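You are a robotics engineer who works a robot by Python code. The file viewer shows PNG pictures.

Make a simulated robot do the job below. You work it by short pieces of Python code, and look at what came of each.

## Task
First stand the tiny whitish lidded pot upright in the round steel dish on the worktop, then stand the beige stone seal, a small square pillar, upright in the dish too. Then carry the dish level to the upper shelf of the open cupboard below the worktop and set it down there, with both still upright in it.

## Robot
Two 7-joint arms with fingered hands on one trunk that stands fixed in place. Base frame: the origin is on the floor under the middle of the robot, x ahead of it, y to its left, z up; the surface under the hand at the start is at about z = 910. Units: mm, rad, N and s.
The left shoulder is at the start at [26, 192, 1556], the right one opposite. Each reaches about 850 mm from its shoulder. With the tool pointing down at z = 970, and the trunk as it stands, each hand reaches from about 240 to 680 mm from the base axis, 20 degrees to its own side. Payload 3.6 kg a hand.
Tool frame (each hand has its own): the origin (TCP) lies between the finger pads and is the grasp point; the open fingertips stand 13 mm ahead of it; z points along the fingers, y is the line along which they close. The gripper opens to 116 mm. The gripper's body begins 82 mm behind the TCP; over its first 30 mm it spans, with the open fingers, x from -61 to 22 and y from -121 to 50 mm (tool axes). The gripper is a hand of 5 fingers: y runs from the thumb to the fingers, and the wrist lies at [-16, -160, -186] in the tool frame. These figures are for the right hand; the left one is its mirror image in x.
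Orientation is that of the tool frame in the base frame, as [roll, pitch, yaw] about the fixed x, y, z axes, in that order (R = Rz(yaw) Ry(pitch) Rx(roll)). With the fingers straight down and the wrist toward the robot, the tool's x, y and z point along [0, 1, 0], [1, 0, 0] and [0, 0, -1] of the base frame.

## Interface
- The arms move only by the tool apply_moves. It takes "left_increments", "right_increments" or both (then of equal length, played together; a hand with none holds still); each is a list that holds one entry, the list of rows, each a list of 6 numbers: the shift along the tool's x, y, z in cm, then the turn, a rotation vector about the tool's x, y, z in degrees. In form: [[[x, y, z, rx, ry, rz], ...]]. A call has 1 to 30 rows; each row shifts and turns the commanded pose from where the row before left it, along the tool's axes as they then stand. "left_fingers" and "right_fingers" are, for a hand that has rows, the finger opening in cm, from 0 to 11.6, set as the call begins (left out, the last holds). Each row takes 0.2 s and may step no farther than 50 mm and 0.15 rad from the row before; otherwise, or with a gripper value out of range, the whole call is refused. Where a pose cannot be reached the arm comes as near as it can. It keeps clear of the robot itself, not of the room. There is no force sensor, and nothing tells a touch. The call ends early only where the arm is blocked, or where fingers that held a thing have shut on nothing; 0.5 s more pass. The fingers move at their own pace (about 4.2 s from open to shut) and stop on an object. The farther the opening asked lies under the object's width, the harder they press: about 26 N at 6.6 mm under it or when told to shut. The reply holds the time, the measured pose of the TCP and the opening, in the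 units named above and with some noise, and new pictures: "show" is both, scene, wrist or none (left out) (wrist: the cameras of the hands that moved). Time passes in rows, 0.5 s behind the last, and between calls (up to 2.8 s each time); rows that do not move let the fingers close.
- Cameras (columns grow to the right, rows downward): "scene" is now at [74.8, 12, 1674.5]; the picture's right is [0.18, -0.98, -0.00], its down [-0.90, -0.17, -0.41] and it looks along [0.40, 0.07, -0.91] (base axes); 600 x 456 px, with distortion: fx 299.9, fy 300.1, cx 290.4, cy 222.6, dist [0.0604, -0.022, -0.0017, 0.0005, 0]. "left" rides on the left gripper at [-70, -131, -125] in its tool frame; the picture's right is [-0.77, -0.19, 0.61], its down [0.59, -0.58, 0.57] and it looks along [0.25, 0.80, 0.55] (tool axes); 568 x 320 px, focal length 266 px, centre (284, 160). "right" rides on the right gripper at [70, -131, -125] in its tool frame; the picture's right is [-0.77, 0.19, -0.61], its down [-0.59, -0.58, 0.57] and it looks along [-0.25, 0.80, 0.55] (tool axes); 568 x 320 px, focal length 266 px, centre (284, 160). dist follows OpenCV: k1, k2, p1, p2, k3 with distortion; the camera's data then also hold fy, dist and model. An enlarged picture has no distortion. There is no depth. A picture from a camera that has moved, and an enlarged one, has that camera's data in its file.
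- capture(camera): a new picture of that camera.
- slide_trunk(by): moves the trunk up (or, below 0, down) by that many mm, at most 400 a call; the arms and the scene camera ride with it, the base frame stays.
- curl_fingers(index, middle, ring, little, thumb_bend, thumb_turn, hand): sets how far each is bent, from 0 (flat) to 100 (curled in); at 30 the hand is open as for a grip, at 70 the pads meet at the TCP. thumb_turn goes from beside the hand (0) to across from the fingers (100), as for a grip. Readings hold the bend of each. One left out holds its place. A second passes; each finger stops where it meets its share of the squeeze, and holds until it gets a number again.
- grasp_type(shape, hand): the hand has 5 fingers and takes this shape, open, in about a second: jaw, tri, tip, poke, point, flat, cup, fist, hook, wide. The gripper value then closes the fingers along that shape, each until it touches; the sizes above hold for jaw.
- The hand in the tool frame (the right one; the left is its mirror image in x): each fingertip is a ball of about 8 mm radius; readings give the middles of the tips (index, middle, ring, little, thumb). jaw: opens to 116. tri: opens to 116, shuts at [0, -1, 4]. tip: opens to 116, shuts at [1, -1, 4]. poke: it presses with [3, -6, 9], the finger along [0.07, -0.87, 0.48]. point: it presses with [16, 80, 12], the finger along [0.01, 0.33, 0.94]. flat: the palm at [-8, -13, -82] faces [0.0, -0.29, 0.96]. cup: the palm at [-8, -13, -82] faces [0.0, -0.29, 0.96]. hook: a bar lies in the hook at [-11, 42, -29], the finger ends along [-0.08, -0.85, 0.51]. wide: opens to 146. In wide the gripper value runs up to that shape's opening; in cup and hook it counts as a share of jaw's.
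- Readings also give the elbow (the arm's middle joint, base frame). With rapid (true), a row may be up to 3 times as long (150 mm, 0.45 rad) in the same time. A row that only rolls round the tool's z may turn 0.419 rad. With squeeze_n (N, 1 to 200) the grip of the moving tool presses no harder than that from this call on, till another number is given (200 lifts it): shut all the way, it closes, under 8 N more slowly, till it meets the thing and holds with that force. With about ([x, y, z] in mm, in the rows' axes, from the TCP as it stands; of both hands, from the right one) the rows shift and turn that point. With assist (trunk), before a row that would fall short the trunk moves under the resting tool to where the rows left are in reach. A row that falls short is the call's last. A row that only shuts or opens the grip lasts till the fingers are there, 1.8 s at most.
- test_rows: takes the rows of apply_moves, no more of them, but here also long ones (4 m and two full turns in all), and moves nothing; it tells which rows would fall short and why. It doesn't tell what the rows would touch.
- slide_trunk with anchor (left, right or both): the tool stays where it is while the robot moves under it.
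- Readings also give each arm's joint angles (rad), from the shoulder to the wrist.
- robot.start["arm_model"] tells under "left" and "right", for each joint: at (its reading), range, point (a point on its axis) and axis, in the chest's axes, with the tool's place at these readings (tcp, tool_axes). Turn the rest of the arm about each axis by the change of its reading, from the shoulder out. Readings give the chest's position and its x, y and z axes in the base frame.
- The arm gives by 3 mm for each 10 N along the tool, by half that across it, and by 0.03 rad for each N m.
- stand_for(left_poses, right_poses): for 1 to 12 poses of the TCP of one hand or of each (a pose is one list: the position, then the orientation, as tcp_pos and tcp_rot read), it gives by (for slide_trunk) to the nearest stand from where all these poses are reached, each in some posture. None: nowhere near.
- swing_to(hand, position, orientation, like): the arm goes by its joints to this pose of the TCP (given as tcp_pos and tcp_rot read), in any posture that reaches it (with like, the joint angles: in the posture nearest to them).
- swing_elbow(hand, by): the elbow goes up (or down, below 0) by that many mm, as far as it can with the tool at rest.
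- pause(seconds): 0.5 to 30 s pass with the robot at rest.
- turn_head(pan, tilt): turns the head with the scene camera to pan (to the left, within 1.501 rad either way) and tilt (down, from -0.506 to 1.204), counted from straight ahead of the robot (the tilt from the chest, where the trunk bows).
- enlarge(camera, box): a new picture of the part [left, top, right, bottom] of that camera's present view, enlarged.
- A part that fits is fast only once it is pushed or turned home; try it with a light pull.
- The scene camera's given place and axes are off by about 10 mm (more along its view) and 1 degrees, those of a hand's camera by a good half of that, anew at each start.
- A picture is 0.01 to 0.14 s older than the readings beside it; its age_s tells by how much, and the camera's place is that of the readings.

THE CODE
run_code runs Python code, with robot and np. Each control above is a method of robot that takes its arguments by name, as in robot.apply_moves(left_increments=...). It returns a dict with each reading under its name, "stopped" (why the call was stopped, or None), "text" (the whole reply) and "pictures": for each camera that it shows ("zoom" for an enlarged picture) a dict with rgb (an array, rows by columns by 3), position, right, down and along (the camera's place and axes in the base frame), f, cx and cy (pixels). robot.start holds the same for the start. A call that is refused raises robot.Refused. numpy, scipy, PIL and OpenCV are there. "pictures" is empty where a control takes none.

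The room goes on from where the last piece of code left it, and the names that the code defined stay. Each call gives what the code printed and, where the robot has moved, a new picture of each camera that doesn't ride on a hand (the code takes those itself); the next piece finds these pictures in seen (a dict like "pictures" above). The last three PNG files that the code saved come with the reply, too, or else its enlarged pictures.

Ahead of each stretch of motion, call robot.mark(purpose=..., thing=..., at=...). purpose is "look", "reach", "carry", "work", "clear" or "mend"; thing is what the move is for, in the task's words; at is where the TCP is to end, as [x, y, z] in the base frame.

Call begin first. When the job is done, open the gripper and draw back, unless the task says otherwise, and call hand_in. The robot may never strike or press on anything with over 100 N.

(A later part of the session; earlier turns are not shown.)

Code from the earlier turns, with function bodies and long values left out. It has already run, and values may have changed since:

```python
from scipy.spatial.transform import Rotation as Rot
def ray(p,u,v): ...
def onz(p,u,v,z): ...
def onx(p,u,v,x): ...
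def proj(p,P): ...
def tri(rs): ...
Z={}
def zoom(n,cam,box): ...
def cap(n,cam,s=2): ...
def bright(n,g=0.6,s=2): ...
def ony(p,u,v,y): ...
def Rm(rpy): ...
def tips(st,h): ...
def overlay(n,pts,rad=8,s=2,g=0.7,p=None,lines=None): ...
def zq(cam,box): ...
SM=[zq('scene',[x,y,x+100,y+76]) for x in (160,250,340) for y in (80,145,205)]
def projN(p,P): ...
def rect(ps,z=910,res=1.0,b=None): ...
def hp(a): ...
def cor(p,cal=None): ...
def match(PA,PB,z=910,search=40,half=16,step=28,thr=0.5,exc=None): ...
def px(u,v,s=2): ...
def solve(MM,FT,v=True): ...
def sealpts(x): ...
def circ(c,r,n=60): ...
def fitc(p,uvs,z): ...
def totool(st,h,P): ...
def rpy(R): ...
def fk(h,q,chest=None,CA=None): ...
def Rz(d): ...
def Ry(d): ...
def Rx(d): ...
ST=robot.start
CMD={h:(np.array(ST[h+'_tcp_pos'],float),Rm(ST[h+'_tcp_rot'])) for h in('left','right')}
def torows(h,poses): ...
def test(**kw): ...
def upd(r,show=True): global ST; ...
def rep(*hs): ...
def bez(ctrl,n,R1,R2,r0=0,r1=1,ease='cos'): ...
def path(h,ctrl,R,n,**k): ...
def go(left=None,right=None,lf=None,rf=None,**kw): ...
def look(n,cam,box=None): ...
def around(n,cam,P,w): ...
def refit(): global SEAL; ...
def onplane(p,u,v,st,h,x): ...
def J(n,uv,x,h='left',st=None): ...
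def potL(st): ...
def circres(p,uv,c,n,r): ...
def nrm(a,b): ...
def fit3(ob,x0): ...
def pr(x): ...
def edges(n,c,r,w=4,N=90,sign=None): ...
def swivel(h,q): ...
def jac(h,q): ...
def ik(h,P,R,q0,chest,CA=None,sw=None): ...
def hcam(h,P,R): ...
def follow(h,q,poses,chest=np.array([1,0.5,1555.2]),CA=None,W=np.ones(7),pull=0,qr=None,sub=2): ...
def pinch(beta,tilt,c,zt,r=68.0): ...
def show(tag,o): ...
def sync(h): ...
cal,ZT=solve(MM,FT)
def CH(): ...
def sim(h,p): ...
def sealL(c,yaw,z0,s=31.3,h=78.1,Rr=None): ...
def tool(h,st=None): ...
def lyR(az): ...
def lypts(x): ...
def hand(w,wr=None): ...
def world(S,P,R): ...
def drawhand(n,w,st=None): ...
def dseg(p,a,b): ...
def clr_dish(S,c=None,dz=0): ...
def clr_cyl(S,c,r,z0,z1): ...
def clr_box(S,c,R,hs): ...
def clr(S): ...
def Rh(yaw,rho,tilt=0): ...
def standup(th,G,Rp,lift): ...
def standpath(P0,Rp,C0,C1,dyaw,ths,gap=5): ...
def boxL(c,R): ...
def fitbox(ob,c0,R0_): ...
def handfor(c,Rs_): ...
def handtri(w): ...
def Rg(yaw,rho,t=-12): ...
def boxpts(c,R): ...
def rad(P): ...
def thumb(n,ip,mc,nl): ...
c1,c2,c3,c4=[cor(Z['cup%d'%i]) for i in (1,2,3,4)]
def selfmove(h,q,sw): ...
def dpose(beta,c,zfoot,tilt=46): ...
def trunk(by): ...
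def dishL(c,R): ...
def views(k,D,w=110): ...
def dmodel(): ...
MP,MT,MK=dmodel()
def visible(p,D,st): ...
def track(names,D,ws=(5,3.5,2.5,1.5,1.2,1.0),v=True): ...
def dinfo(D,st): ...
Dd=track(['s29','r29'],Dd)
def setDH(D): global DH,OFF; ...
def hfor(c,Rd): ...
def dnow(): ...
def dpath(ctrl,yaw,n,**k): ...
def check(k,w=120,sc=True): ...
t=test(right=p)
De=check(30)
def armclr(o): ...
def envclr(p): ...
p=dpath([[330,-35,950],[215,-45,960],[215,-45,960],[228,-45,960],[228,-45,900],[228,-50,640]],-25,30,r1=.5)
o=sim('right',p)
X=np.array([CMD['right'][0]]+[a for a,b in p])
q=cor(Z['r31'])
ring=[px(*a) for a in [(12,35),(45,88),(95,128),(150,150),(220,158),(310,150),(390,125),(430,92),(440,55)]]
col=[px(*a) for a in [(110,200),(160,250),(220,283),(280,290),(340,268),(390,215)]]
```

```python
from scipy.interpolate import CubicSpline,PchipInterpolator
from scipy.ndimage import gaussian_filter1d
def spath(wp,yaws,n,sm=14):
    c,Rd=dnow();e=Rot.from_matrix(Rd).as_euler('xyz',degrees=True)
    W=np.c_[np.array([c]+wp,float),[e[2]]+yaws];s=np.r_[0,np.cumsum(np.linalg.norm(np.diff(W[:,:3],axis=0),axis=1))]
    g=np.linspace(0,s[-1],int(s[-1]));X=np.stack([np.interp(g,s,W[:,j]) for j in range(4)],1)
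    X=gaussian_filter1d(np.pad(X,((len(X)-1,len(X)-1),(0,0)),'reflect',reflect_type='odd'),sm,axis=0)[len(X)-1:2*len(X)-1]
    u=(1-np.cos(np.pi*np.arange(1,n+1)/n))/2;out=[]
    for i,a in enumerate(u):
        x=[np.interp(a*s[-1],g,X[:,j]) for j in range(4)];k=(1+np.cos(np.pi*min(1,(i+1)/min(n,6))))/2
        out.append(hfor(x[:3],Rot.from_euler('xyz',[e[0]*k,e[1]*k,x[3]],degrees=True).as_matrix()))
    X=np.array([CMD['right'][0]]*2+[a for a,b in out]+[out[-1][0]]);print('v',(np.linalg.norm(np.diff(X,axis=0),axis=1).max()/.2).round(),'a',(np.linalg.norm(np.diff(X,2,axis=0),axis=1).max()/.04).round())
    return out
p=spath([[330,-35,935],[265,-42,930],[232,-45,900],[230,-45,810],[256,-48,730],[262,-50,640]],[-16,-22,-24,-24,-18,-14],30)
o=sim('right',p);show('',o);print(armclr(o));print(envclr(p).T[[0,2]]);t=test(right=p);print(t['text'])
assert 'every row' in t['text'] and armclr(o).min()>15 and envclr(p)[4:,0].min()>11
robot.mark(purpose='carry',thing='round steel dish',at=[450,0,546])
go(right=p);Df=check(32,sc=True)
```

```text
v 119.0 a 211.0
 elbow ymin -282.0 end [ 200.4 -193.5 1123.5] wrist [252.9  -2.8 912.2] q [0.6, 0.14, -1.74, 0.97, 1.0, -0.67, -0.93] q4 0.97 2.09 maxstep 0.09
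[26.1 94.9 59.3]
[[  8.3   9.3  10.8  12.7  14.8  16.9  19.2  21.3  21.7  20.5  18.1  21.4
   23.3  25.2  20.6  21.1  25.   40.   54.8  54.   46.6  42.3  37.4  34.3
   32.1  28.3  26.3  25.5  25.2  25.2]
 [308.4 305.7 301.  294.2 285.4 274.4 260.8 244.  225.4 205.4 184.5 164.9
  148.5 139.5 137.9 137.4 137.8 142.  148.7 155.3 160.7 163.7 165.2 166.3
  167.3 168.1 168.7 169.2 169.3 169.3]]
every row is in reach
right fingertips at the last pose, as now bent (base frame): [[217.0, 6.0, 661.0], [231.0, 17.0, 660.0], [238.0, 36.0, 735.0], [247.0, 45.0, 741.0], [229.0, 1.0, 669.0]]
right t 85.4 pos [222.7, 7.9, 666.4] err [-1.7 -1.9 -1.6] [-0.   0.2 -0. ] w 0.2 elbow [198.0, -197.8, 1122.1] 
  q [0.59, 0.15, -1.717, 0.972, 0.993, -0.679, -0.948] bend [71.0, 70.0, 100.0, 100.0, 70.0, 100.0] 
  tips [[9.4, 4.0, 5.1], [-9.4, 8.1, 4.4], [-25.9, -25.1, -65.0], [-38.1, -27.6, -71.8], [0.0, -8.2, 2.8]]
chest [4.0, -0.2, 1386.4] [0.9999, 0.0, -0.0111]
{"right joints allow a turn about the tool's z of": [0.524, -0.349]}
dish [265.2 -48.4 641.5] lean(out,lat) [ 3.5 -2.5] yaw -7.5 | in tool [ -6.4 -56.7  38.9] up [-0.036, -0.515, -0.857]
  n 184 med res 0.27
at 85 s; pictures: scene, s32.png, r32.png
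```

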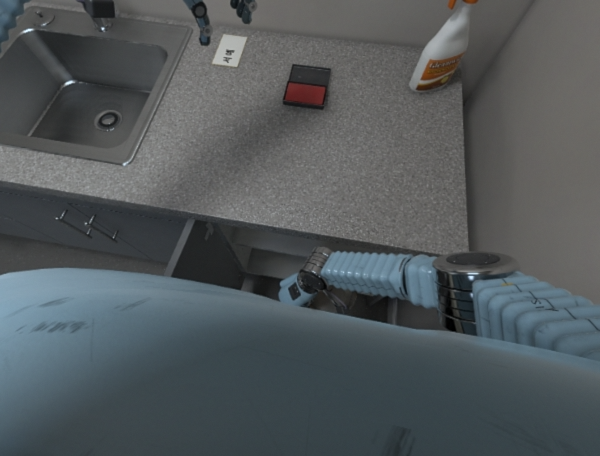

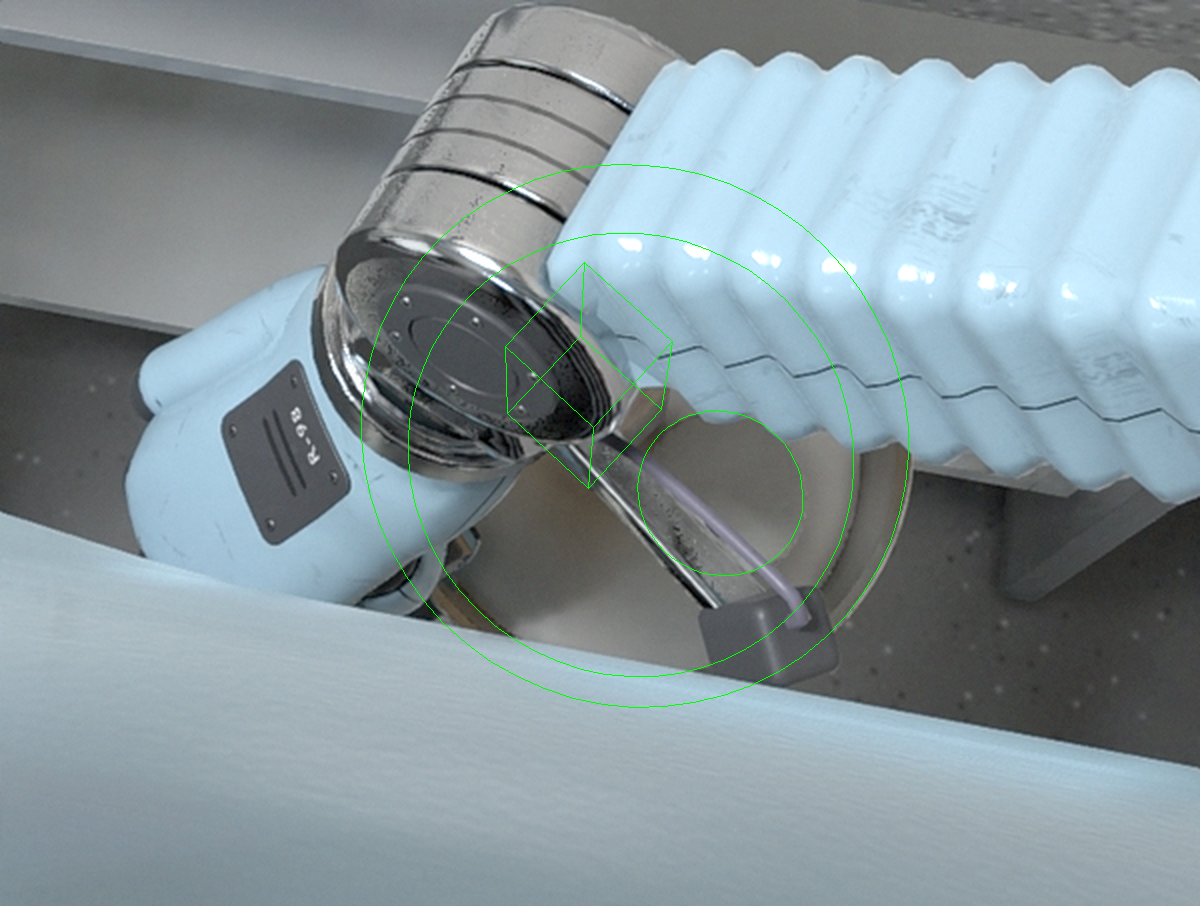

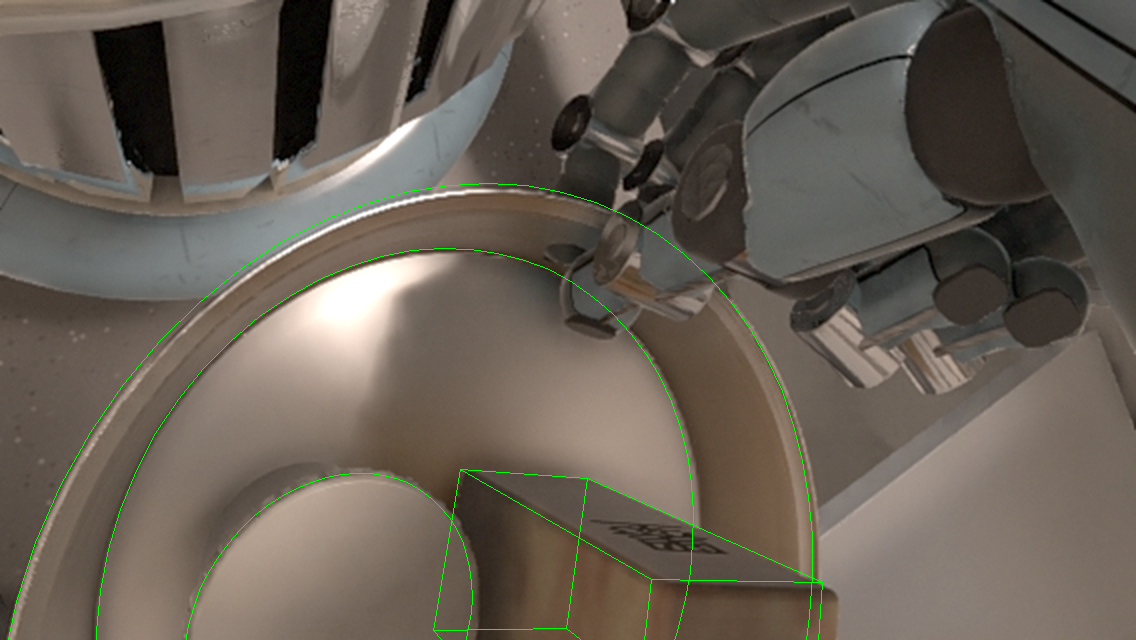

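```python
P,R=tool('right');DHf=(R.T@(Df[0]-P),R.T@Df[1])
DH=((DH[0]+DHf[0])/2,Rot.from_matrix([DH[1],DHf[1]]).mean().as_matrix());OFF=np.array([0.6,1.3,1.2])
qn=np.array(ST['right_joint angles']);c,Rd=dnow();print(c,Rot.from_matrix(Rd).as_euler('xyz',degrees=True))
for sw in (15,25,35):
    q=selfmove('right',qn,sw);print('sw',sw,np.round(q,2).tolist(),fk('right',q,*CH())[2][3])
    for bt in (-460,-510,-560):
        Pq=(CMD['right'][0]-[0,0,95],CMD['right'][1]);qq=q;o4=[]
        for by in np.linspace(-265,bt,10):o4+=follow('right',qq,[Pq],*trunk(by));qq=o4[-1][0]
        show('  trunk %d'%bt,o4)
        pin=[hfor(a,b) for a,b in bez([c-[0,0,95],[495,-20,532]],12,Rd,Rz(15))]
        o5=follow('right',qq,pin,*trunk(bt));show('    in',o5);print('    ',armclr(o4),armclr(o5))
```

```text
[263.4 -49.4 640.3] [ -2.1  -0.3 -10.7]
sw 15 [0.17, 0.02, -0.87, 0.96, 0.42, -1.01, -1.45] [  91.5 -175.3 1080.5]
  trunk -460 elbow ymin -228.0 end [  74.2 -227.7  781.9] wrist [252.9  -2.8 817.1] q [0.11, 0.19, -0.84, 1.94, 0.34, -1.71, -1.19] q4 1.0 1.94 maxstep 0.15
    in elbow ymin -227.0 end [ 253.2 -179.7  843.4] wrist [470.1   8.1 805.4] q [0.7, 0.1, -0.68, 1.16, 0.71, -1.58, -1.84] q4 1.16 1.93 maxstep 0.11
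     [ 44.2  93.4 113.1] [-12.7 -19.4 113.8]
  trunk -510 elbow ymin -228.0 end [  84.4 -221.5  730.3] wrist [252.9  -2.8 817.1] q [0.14, 0.17, -0.84, 2.11, 0.34, -1.89, -1.13] q4 1.0 2.11 maxstep 0.18
    in elbow ymin -221.0 end [ 259.4 -189.5  787.7] wrist [470.1   8.1 805.4] q [0.7, 0.13, -0.63, 1.39, 0.7, -1.76, -1.75] q4 1.39 2.1 maxstep 0.1
     [ 44.2  93.4 113. ] [ 11.2  -5.8 119.9]
  trunk -560 elbow ymin -228.0 end [ 100.7 -205.9  678. ] wrist [252.9  -2.8 817.1] q [0.19, 0.12, -0.83, 2.27, 0.33, -2.08, -1.07] q4 1.0 2.27 maxstep 0.21
    in elbow ymin -205.0 end [ 270.7 -188.6  732.4] wrist [470.1   8.1 805.4] q [0.73, 0.13, -0.56, 1.59, 0.69, -1.94, -1.67] q4 1.59 2.26 maxstep 0.09
     [ 44.2  93.4 113.2] [ 11.2  -5.8 135.6]
sw 25 [0.23, 0.07, -1.01, 0.97, 0.53, -0.97, -1.35] [ 108.9 -186.8 1084.1]
  trunk -460 elbow ymin -253.0 end [ 110.7 -253.4  789.9] wrist [252.9  -2.8 817.1] q [0.22, 0.28, -0.96, 1.94, 0.46, -1.65, -1.03] q4 1.0 1.94 maxstep 0.15
    in elbow ymin -253.0 end [ 269.1 -194.   855.5] wrist [470.1   8.1 805.4] q [0.76, 0.17, -0.82, 1.16, 0.85, -1.51, -1.77] q4 1.16 1.94 maxstep 0.11
     [44.2 93.4 87.6] [-25.5 -23.9  88.2]
  trunk -510 elbow ymin -253.0 end [ 123.1 -249.2  738.2] wrist [252.9  -2.8 817.1] q [0.26, 0.27, -0.94, 2.12, 0.46, -1.82, -0.97] q4 1.0 2.12 maxstep 0.18
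    in elbow ymin -249.0 end [ 278.2 -208.6  802.3] wrist [470.1   8.1 805.4] q [0.77, 0.22, -0.76, 1.39, 0.85, -1.68, -1.67] q4 1.39 2.11 maxstep 0.1
     [44.2 93.4 87.6] [11.2 -5.8 92.3]
  trunk -560 elbow ymin -254.0 end [ 140.7 -234.4  684.6] wrist [252.9  -2.8 817.1] q [0.31, 0.23, -0.92, 2.28, 0.47, -2.01, -0.89] q4 1.0 2.28 maxstep 0.21
    in elbow ymin -234.0 end [ 291.6 -212.4  748.3] wrist [470.1   8.1 805.4] q [0.8, 0.23, -0.68, 1.59, 0.85, -1.85, -1.57] q4 1.59 2.27 maxstep 0.09
     [44.2 93.4 87.4] [ 11.2  -5.8 106.9]
sw 35 [0.3, 0.11, -1.15, 0.97, 0.62, -0.92, -1.27] [ 126.3 -194.7 1089.2]
  trunk -460 elbow ymin -272.0 end [ 146.9 -271.7  802.5] wrist [252.9  -2.8 817.1] q [0.34, 0.36, -1.07, 1.95, 0.55, -1.57, -0.9] q4 1.0 1.95 maxstep 0.15
    in elbow ymin -271.0 end [ 284.3 -204.4  869.2] wrist [470.1   8.1 805.4] q [0.82, 0.23, -0.95, 1.16, 0.98, -1.44, -1.71] q4 1.16 1.94 maxstep 0.11
     [44.2 93.4 69.3] [-36.7 -33.5  69.8]
  trunk -510 elbow ymin -272.0 end [ 161.8 -269.6  751.7] wrist [252.9  -2.8 817.1] q [0.38, 0.36, -1.04, 2.12, 0.57, -1.74, -0.82] q4 1.0 2.12 maxstep 0.18
    in elbow ymin -269.0 end [ 296.2 -222.8  819.4] wrist [470.1   8.1 805.4] q [0.84, 0.29, -0.89, 1.39, 0.97, -1.59, -1.6] q4 1.39 2.11 maxstep 0.1
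     [44.2 93.4 69.1] [ -1.7 -12.8  71.8]
  trunk -560 elbow ymin -272.0 end [ 181.3 -256.7  698. ] wrist [252.9  -2.8 817.1] q [0.44, 0.32, -1.01, 2.28, 0.59, -1.92, -0.73] q4 1.0 2.28 maxstep 0.22
    in elbow ymin -257.0 end [ 311.4 -231.   767.6] wrist [470.1   8.1 805.4] q [0.88, 0.32, -0.81, 1.6, 0.98, -1.75, -1.49] q4 1.6 2.28 maxstep 0.1
     [44.2 93.4 69. ] [11.2 -5.8 84.5]
at 85 s; pictures: none, as the robot has not moved
```

```python
for z in (160,168,176):
    a,b=onz(c3,*px(802,716),z),onz(c4,*px(242,588),z);print('floor',z,a,b,a[1]-b[1])
print('shelf underside',onx(c3,*px(677,443),399.8),onx(c4,*px(440,386),399.8),'floor underside',onx(c4,*px(271,603),388))
print('pins',[ony(c4,*px(*u),-263)[[0,2]] for u in((479,265),(342.5,397),(305.5,433))],[ony(c3,*px(*u),301)[[0,2]] for u in((682,311),(768,487),(791,536))])
def cylL(c,a,r,h0,h1):
    e=np.cross(a,[.3,.5,.8]);e/=np.linalg.norm(e);f=np.cross(a,e);t=np.linspace(0,2*np.pi,40)[:,None]
    return [c+a*h+r*(np.cos(t)*e+np.sin(t)*f) for h in(h0,h1)]
def armov(n,r=38,h=47):
    st=Z[n]['st'];P_,R_,pts,axs=fk('right',st['right_joint angles'],np.array(st['chest position']),np.array(st['chest axes']).T)
    overlay(n,[pts[5]],rad=2,p=cor(Z[n]),lines=cylL(pts[5],axs[5],r,-h,h)+cylL(pts[5],axs[4],45,-70,-150));return pts,axs
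pts,axs=fk('right',qn,*CH())[2:]
around('s33','scene',pts[5]+[0,-30,20],100);armov('s33')
armov('s30')
q=look('r33','right');overlay('r33',[],p=q)
```

```text
floor 160 [388.5 303.6 160. ] [ 390.6 -265.6  160. ] 569.2369040206868
floor 168 [386.7 301.9 168. ] [ 388.8 -264.   168. ] 565.8899925551295
floor 176 [384.9 300.2 176. ] [ 386.9 -262.3  176. ] 562.5430810895721
shelf underside [399.8 300.5 503.2] [ 399.8 -260.7  503.2] floor underside [ 388.  -282.   150.8]
pins [array([437.1, 537.6]), array([437.3, 345.5]), array([437.3, 281.5])] [array([436. , 541.7]), array([436.4, 350. ]), array([435.9, 286.5])]
at 85 s; pictures: s33.png, s30.png, r33.png
```

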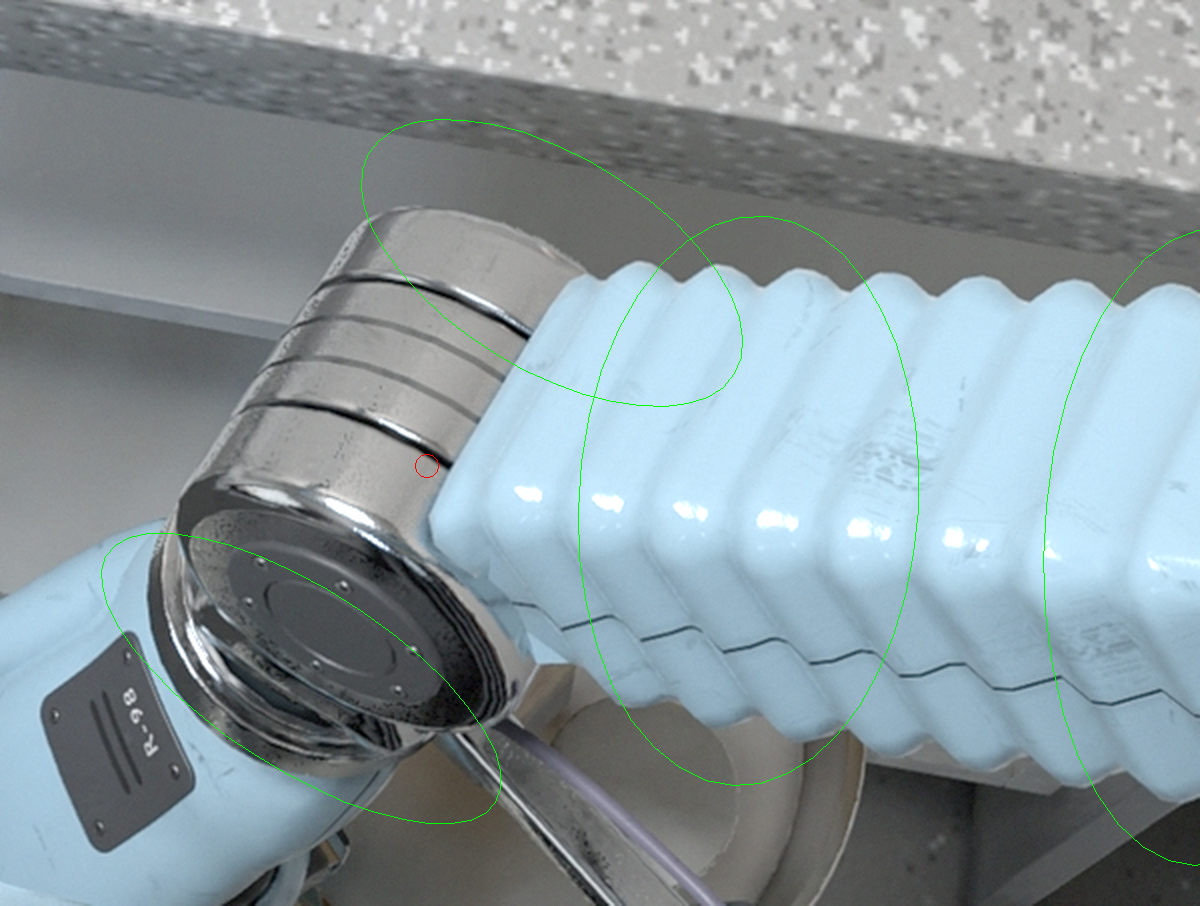

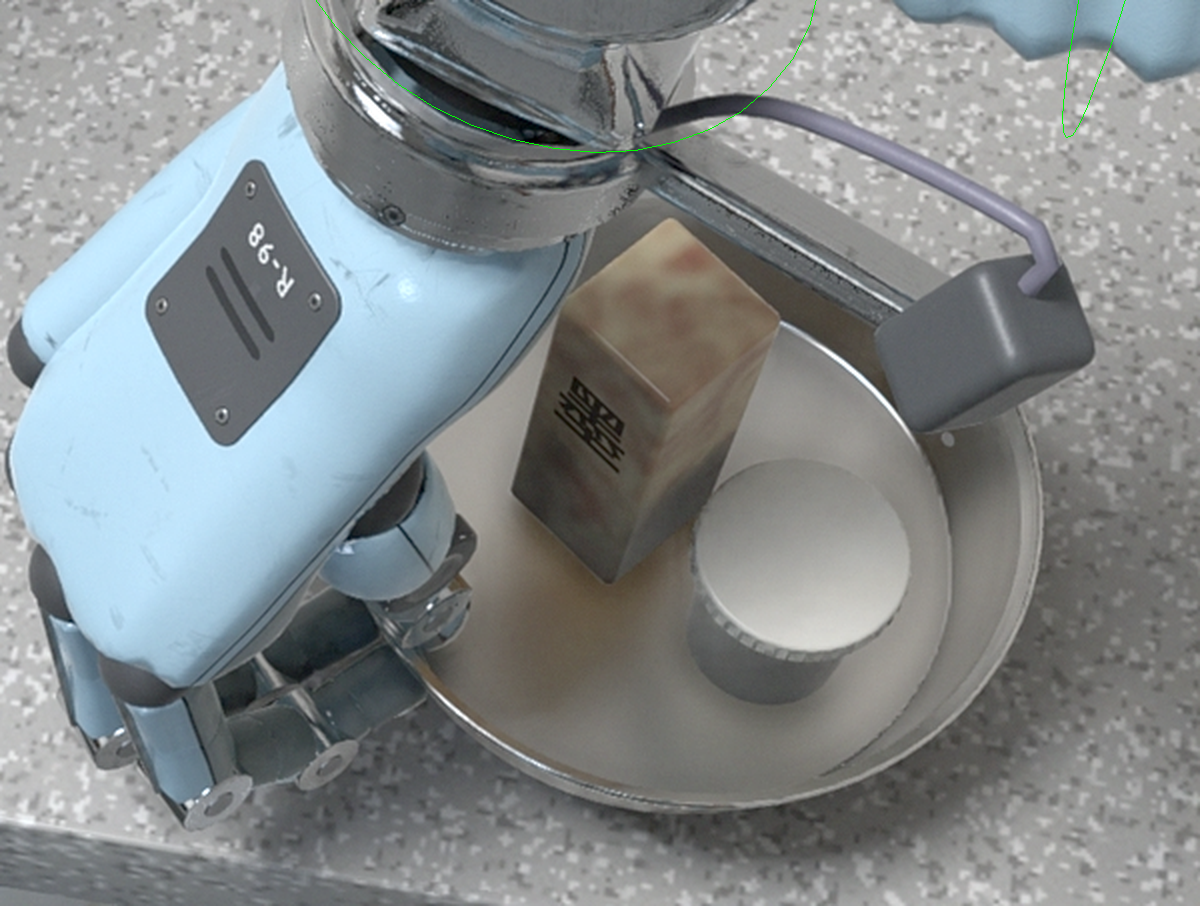

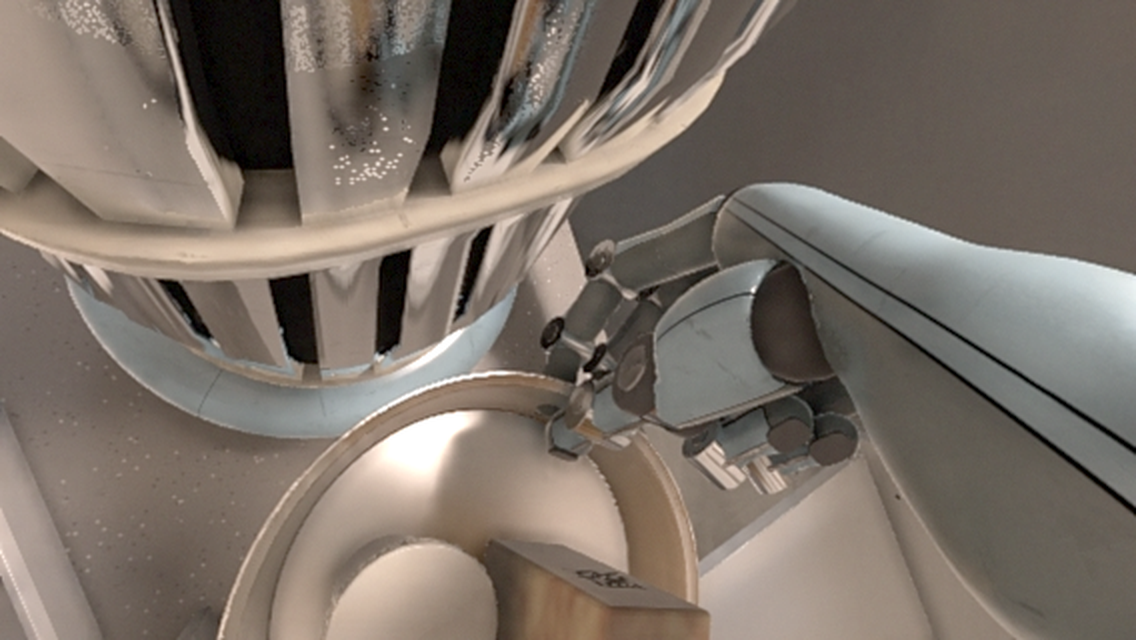

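```python
q=look('r34','right',[340,205,490,295]);overlay('r34',[],p=q,lines=[[np.array([399.8,y,520.]) for y in (0,300.3)]+[np.array([600,300.3,520.])]],g=.6)
```

```text
at 85 s; pictures: r34.png
```

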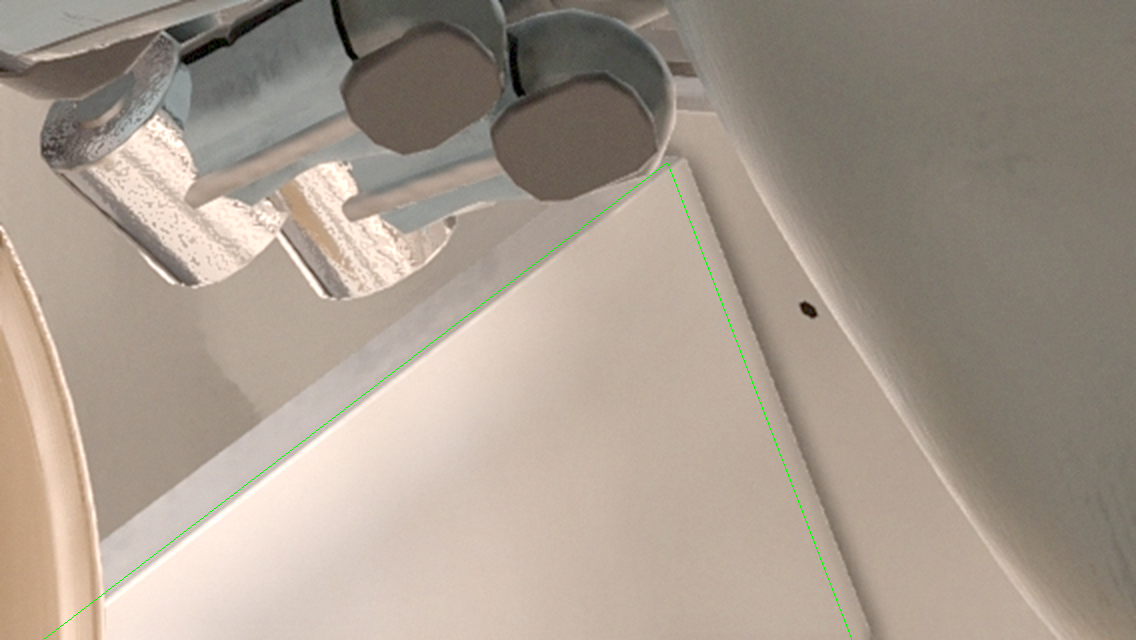

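```python
print(tri([ray(cor(Z['r34']),*px(686,157)),ray(c3,*px(669,427)),ray(c1,*px(607,343))]))
print(tri([ray(cor(Z['r34']),*px(808,310)),ray(c3,*px(682,311))]))
upd(robot.swing_elbow(hand='right',by=-38));rep('right');print(swivel('right',ST['right_joint angles']))
Dg=check(35,sc=False)
```

```text
(array([396.9, 297.4, 528.5]), [np.float64(0.5254907925821133), np.float64(0.5399270911515814), np.float64(0.7067920052744494)])
(array([435.7, 300.9, 542.2]), [np.float64(0.09421651584076468), np.float64(0.09421651584060718)])
right t 86.6 pos [224.7, 7.6, 665.5] err [ 0.3 -2.2 -2.5] [-0.1  0.2 -0.1] w 0.2 elbow [124.9, -193.5, 1088.0] 
  q [0.295, 0.106, -1.138, 0.97, 0.621, -0.929, -1.276] bend [71.0, 70.0, 100.0, 100.0, 70.0, 100.0] 
  tips [[9.4, 4.0, 5.1], [-9.4, 8.1, 4.4], [-25.9, -25.1, -65.0], [-38.1, -27.6, -71.8], [0.0, -8.2, 2.8]]
chest [3.8, 0.2, 1384.9] [0.9999, 0.0, -0.0109]
(np.float64(34.34140635884961), np.float64(113.79831845794658), np.float64(558.0312073711425))
dish [267.2 -47.  641.1] lean(out,lat) [ 3.1 -2. ] yaw -7.8 | in tool [ -7.2 -56.   37.7] up [-0.027, -0.521, -0.853]
  n 139 med res 0.19
at 87 s; pictures: scene, r35.png
```

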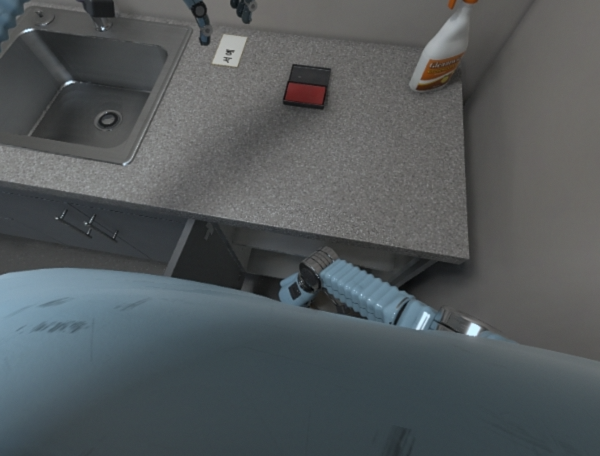

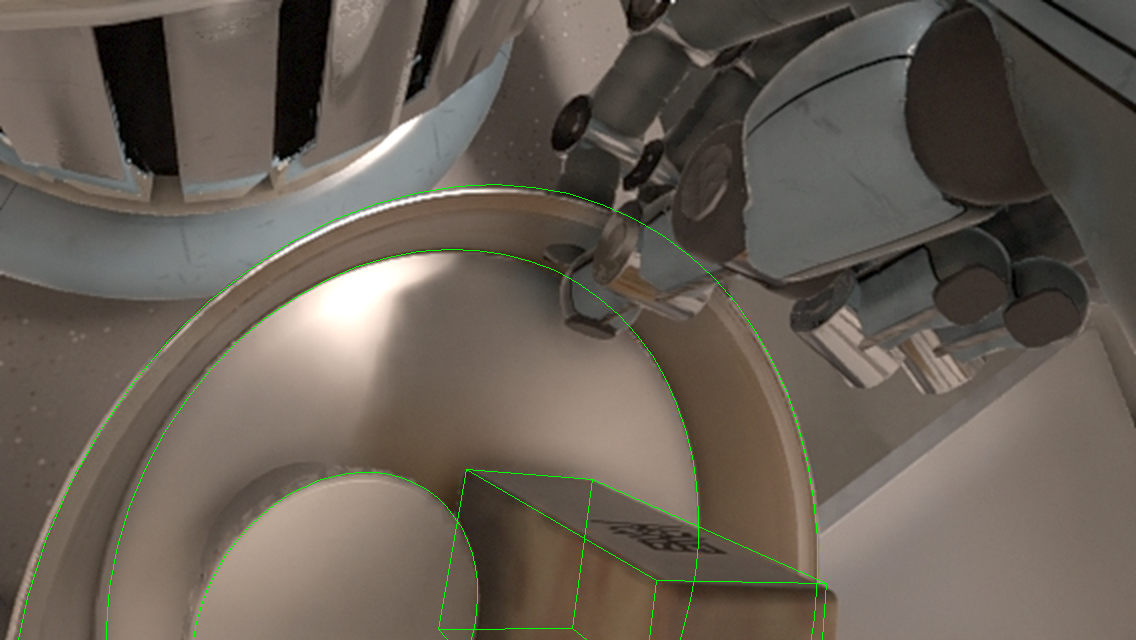

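```python
P0=np.array(ST['right_tcp_pos'])
upd(robot.slide_trunk(by=-97,anchor='left'));rep('left','right');print(ST['trunk travel left (down, up)'])
P,R=tool('right');CMD['right']=(P+OFF,R);DH=DHf
Dg=check(36,sc=False)
if ST['stopped'] is None and abs(Dg[1][2,2])>np.cos(np.radians(6)):
    upd(robot.slide_trunk(by=-190,anchor='both'));rep('left','right');print(ST['trunk travel left (down, up)'],swivel('right',ST['right_joint angles']))
    Dg=check(37,sc=False)
```

```text
left t 88.6 pos [552.3, 223.9, 1190.5] err [ 0.5  1.3 -1.3] [0. 0. 0.] w 61.7 elbow [196.7, 455.2, 1216.6] 
  q [0.675, 1.147, -0.134, 1.745, 1.621, -1.157, -0.3] bend [49.0, 49.0, 50.0, 49.0, 48.0, 100.0] 
  tips [[-8.7, 36.5, 5.2], [9.7, 38.8, 5.1], [26.9, 38.0, 0.2], [43.4, 41.1, -16.6], [0.6, -39.1, 5.1]]
right t 88.6 pos [223.9, 7.5, 570.3] err [ -0.5  -2.3 -97.7] [-0.   0.1  0. ] w 0.2 elbow [128.3, -202.5, 987.7] 
  q [0.305, 0.127, -1.154, 1.018, 0.602, -0.935, -1.239] bend [71.0, 70.0, 100.0, 100.0, 70.0, 100.0] 
  tips [[9.4, 4.0, 5.1], [-9.4, 8.1, 4.4], [-25.9, -25.1, -65.0], [-38.1, -27.6, -71.8], [0.0, -8.2, 2.8]]
chest [11.6, 0.5, 1288.2] [0.9993, 0.0, -0.0378]
[-481.0, 282.0]
dish [266.8 -47.7 546.2] lean(out,lat) [ 3.4 -1.9] yaw -7.6 | in tool [ -7.  -56.6  37.9] up [-0.027, -0.518, -0.855]
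  n 145 med res 0.21
left t 92.0 pos [551.9, 223.8, 1190.6] err [ 0.1  1.2 -1.2] [ 0.  -0.   0.1] w 61.7 elbow [266.9, 444.5, 1129.3] 
  q [1.251, 1.307, -0.113, 1.614, 1.775, -1.484, -0.11] bend [49.0, 49.0, 50.0, 49.0, 48.0, 100.0] 
  tips [[-8.7, 36.5, 5.2], [9.7, 38.8, 5.1], [26.9, 38.0, 0.2], [43.4, 41.1, -16.6], [0.6, -39.1, 5.1]]
right t 92.0 pos [224.7, 7.3, 570.6] err [ 0.2 -1.5 -0.9] [ 0.2 -0.2 -0.1] w 0.2 elbow [147.7, -275.1, 800.4] 
  q [0.346, 0.372, -1.073, 1.974, 0.504, -1.569, -0.895] bend [71.0, 70.0, 100.0, 100.0, 70.0, 100.0] 
  tips [[9.2, 3.5, 5.0], [-10.1, 8.0, 3.8], [-25.9, -25.1, -65.0], [-38.1, -27.6, -71.8], [0.0, -8.2, 2.8]]
chest [51.2, 0.4, 1098.3] [0.9856, 0.0, -0.1691]
[-291.0, 472.0] (np.float64(36.90797821663014), np.float64(233.5191926415103), np.float64(379.87479413144456))
dish [267.  -47.7 546.9] lean(out,lat) [ 3.7 -1. ] yaw -8.1 | in tool [ -6.4 -56.4  37.3] up [-0.016, -0.513, -0.858]
  n 143 med res 0.21
at 92 s; pictures: scene, r36.png, r37.png
```

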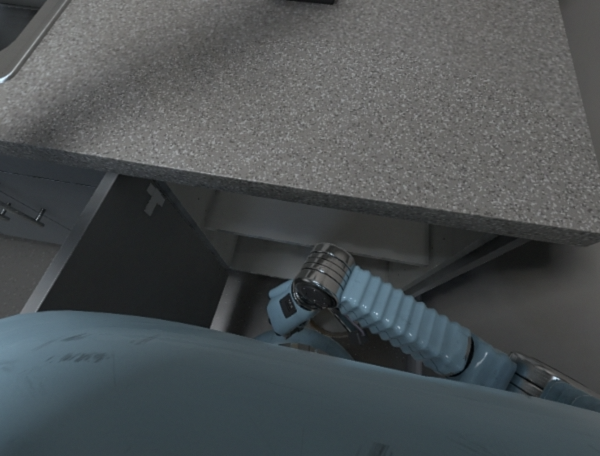

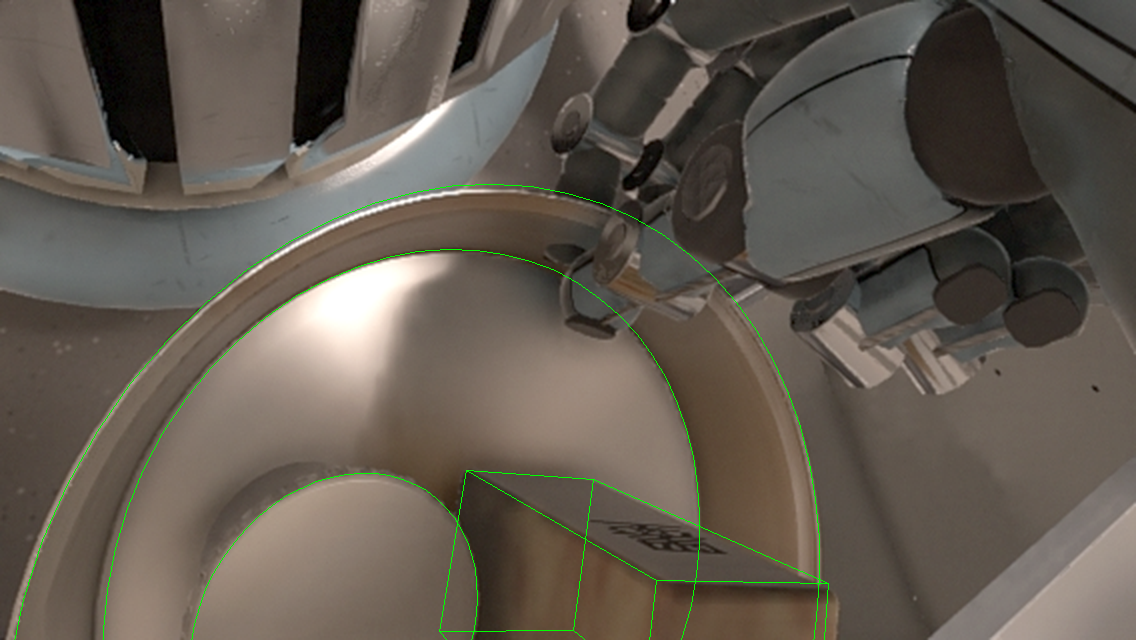

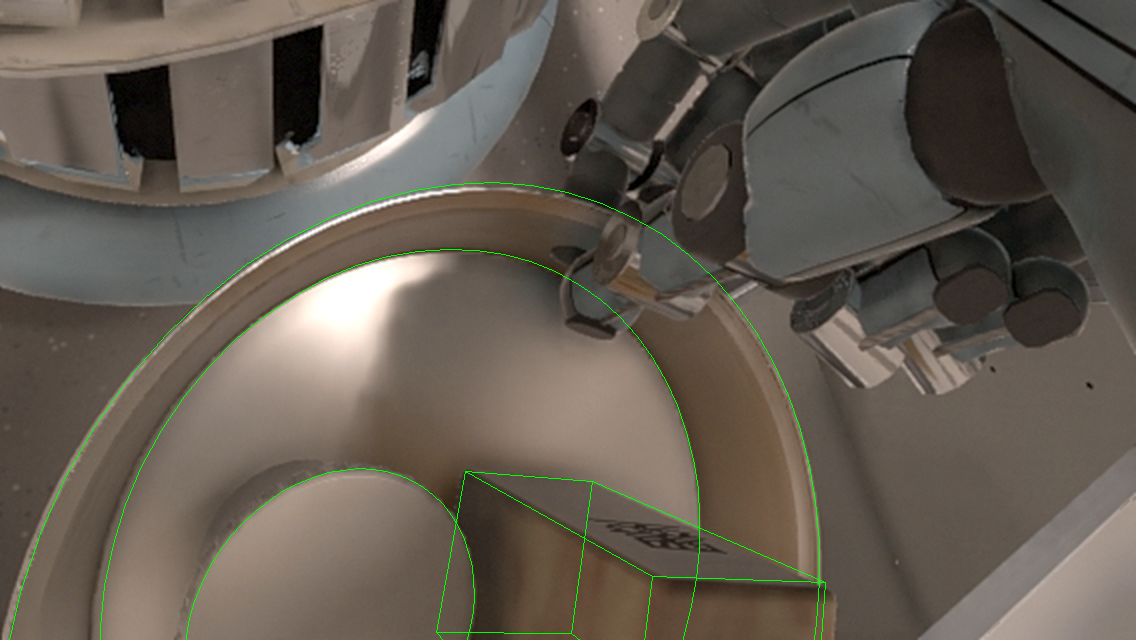

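```python
SL=lambda z:[np.array([[650,-262,z],[399,-262,z],[399,0,z],[399,300,z],[399,300,z],[650,300,z]],float)]
q=around('s38','scene',[430,290,540],70);overlay('s38',[],p=q,g=.6)
q=around('s39','scene',[430,-255,540],70);overlay('s39',[],p=q,g=.6)
q=look('r38','right',[350,230,510,320]);overlay('r38',[],p=q,g=.6,lines=SL(522))
Mt=match(SM,[zq('scene',[x,y,x+200,y+152]) for x,y in ((100,0),(250,40),(380,60))],z=ZT,search=10,step=30,exc=[((540,0),110),((480,350),60),((410,-280),60),((750,110),110)]);d=np.array([m[5] for m in Mt]);print(len(Mt),d.mean(0),d.min(0),d.max(0))
```

```text
129 [-0.2 -0.6  0. ] [-0.6 -0.8  0. ] [0.1 0.3 0. ]
at 92 s; pictures: s38.png, s39.png, r38.png
```

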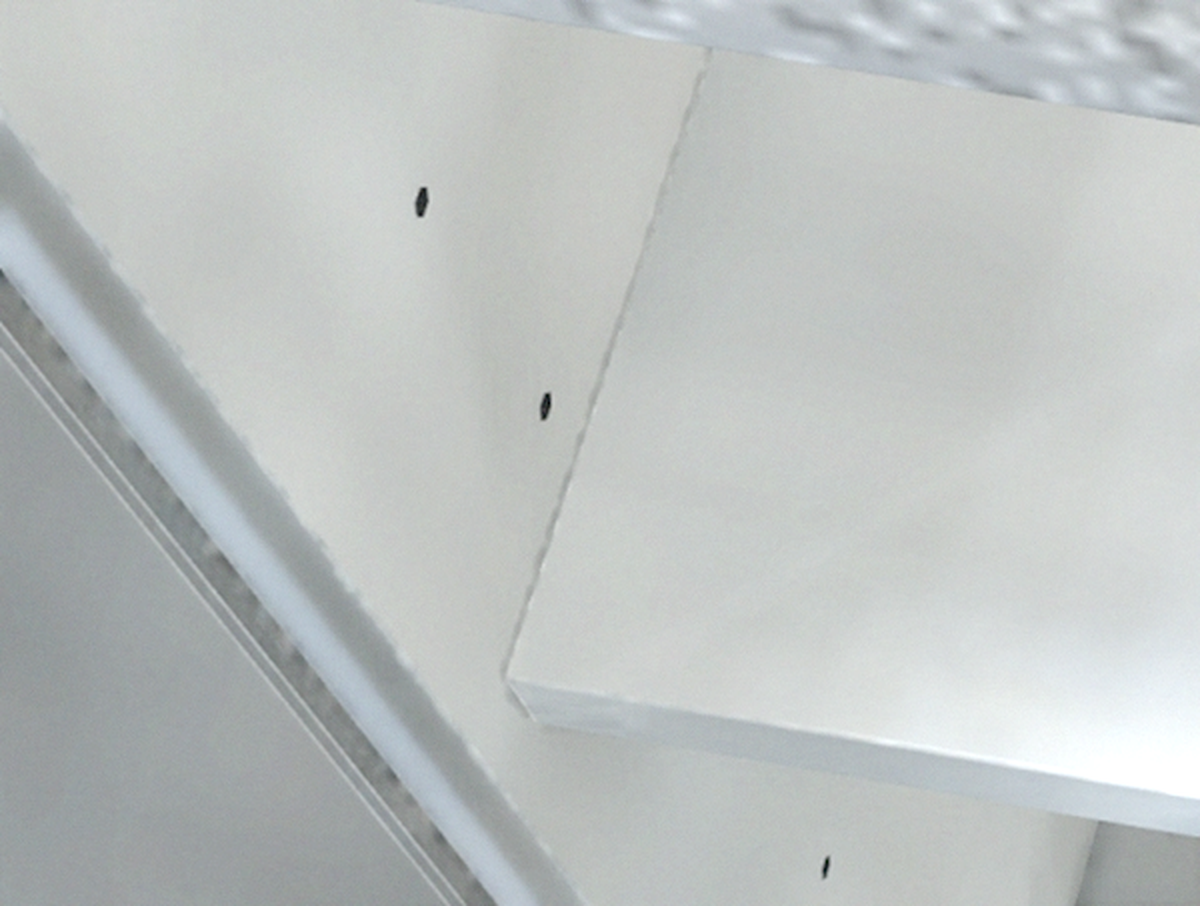

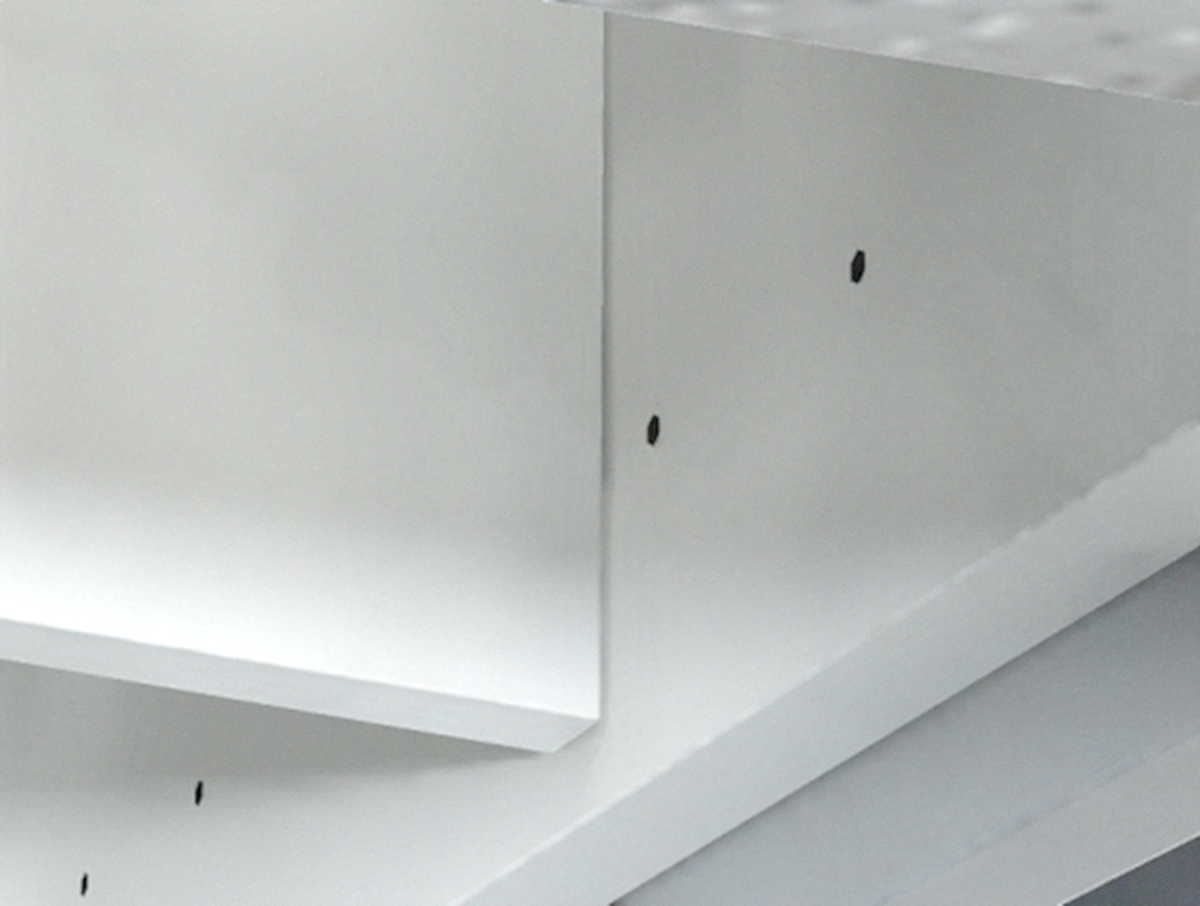

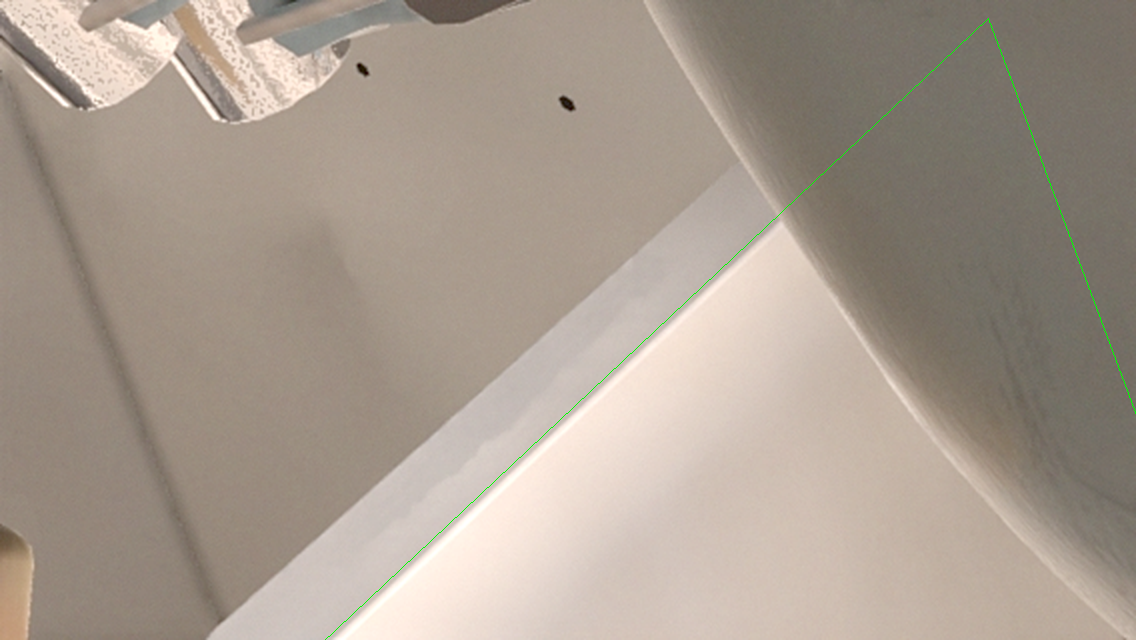

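```python
a,b=cor(Z['s38']),cor(Z['s39'])
print(tri([ray(a,*px(509,679)),ray(c3,*px(669,427)),ray(c1,*px(607,343))])[0],tri([ray(b,*px(599,719)),ray(c4,*px(457,375)),ray(c2,*px(500,342))])[0])
print('pins',tri([ray(a,*px(546,406)),ray(c3,*px(682,311))])[0],tri([ray(b,*px(653,430)),ray(c4,*px(479,265))])[0])
for z in (520,523,526):
    A,B=onz(a,*px(509,679),z),onz(b,*px(599,719),z);print(z,A,B,A[1]-B[1],onz(cor(Z['r38']),*px(335,637),z),onz(cor(Z['r38']),*px(782,219),z))
ZS=523
def trunk(by):
    u=-by/457;return np.array([1+50.2*u**2.8,0.4,1555+by]),Ry(9.73*u**2.76)
def armS(q,ch,ca):
    P_,R_,pts,axs=fk('right',q,ch,ca);S=[]
    for l in cylL(pts[5],axs[5],33,-37,37):S+=[[*x,0] for x in l]
    for t in np.linspace(35,230,10):
        for s1 in(-1,1):
            for s2 in(-1,1):S.append([*(pts[5]-axs[4]*t+(s1*axs[5]+s2*np.cross(axs[4],axs[5]))*(22+t*.05)),12])
    S+=[[*(pts[1]*(1-t)+pts[3]*t),60] for t in np.linspace(0,1,6)]
    return np.array(S)
def armclr2(o,tk):
    r=[]
    for q_,pts in o:
        S=armS(q_,*tk);r.append([clr_box(S,np.array([640,300,892]),np.eye(3),np.array([313,600,20])),clr_box(S,np.array([668,20,863]),np.eye(3),np.array([280,300,9])),clr_box(S,np.array([660,-284,440]),np.eye(3),np.array([290,21,440])),(S[:,1]-S[:,3]).min()+401])
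    return np.array(r).min(0)
P,R=tool('right');CMD['right']=(P+OFF,R);DH=(R.T@(Dg[0]-P),R.T@Dg[1]);c,Rd=dnow()
for bt in (-510,-535,-560):
    qq=np.array(ST['right_joint angles']);o4=[]
    for by in np.linspace(-457,bt,5):o4+=follow('right',qq,[CMD['right']],*trunk(by));qq=o4[-1][0]
    show('trunk %d'%bt,o4);print(trunk(bt)[0])
    for yw_,y0 in ((0,-20),(15,-20),(0,10)):
        pin=[hfor(a,b) for a,b in bez([c,[330,-40,533],[495,y0,531]],12,Rd,Rz(yw_))]
        o5=follow('right',qq,pin,*trunk(bt));show('    in',o5);print('    ',armclr2(o5,trunk(bt)))
```

```text
[394.  294.9 538. ] [ 399.2 -261.4  521.8]
pins [435.1 300.5 543.7] [ 438.6 -263.9  534.1]
520 [399.9 302.2 520. ] [ 399.8 -262.   520. ] 564.2688305700274 [401.8  99.9 520. ] [402.1 226.4 520. ]
523 [398.8 301.  523. ] [ 398.7 -260.9  523. ] 561.8866959183163 [399.   97.7 523. ] [399.3 222.6 523. ]
526 [397.8 299.8 526. ] [ 397.6 -259.7  526. ] 559.504561266605 [396.2  95.5 526. ] [396.5 218.8 526. ]
trunk -510 elbow ymin -274.0 end [ 164.3 -270.6  744.8] wrist [253.2  -4.5 816. ] q [0.39, 0.36, -1.04, 2.17, 0.51, -1.76, -0.81] q4 1.98 2.17 maxstep 0.05
[  69.3    0.4 1045. ]
    in elbow ymin -270.0 end [ 298.5 -218.2  799.1] wrist [483.2   4.6 802.5] q [0.84, 0.27, -0.78, 1.44, 0.89, -1.58, -1.33] q4 1.44 2.16 maxstep 0.1
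     [11.5  9.5 24.3 70.8]
    in elbow ymin -270.0 end [ 304.4 -231.3  805.8] wrist [477.5   0.6 802.5] q [0.86, 0.32, -0.84, 1.48, 0.96, -1.62, -1.54] q4 1.48 2.16 maxstep 0.1
     [ 5.3  9.1 12.8 70.6]
    in elbow ymin -270.0 end [ 303.8 -192.5  801.7] wrist [483.2  34.6 802.5] q [0.87, 0.19, -0.79, 1.37, 0.86, -1.57, -1.32] q4 1.37 2.16 maxstep 0.11
     [ 6.7  9.5 36.7 70.8]
trunk -535 elbow ymin -274.0 end [ 173.2 -264.5  717.2] wrist [253.2  -4.5 816. ] q [0.42, 0.35, -1.03, 2.26, 0.51, -1.85, -0.77] q4 1.98 2.26 maxstep 0.07
[  79.     0.4 1020. ]
    in elbow ymin -264.0 end [ 305.4 -221.6  771.2] wrist [483.2   4.6 802.5] q [0.85, 0.28, -0.74, 1.55, 0.88, -1.67, -1.28] q4 1.55 2.25 maxstep 0.09
     [19.   9.6 16.7 76.7]
    in elbow ymin -264.0 end [ 311.7 -235.3  778.3] wrist [477.6   0.6 802.5] q [0.87, 0.33, -0.8, 1.59, 0.96, -1.7, -1.48] q4 1.59 2.25 maxstep 0.09
     [11.4  9.2  4.6 76.5]
    in elbow ymin -264.0 end [ 311.  -196.2  773.5] wrist [483.2  34.6 802.5] q [0.89, 0.21, -0.76, 1.48, 0.86, -1.65, -1.26] q4 1.48 2.25 maxstep 0.1
     [14.2  9.7 29.1 76.8]
trunk -560 elbow ymin -274.0 end [ 183.  -254.8  688.8] wrist [253.2  -4.5 816. ] q [0.45, 0.32, -1.02, 2.34, 0.51, -1.95, -0.72] q4 1.98 2.34 maxstep 0.1
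[ 89.7   0.4 995. ]
    in elbow ymin -255.0 end [ 313.1 -221.8  742.7] wrist [483.2   4.6 802.5] q [0.87, 0.28, -0.69, 1.66, 0.88, -1.76, -1.23] q4 1.66 2.33 maxstep 0.09
     [27.   9.7 10.2 86.2]
    in elbow ymin -256.0 end [ 319.5 -236.1  750. ] wrist [477.6   0.6 802.5] q [0.89, 0.34, -0.75, 1.69, 0.96, -1.79, -1.43] q4 1.69 2.33 maxstep 0.09
     [26.6  9.3 -2.8 85.4]
    in elbow ymin -255.0 end [ 318.9 -196.6  745.1] wrist [483.2  34.6 802.5] q [0.91, 0.21, -0.71, 1.59, 0.85, -1.74, -1.21] q4 1.59 2.33 maxstep 0.1
     [27.1  9.8 23.8 86.3]
at 92 s; pictures: none, as the robot has not moved
```

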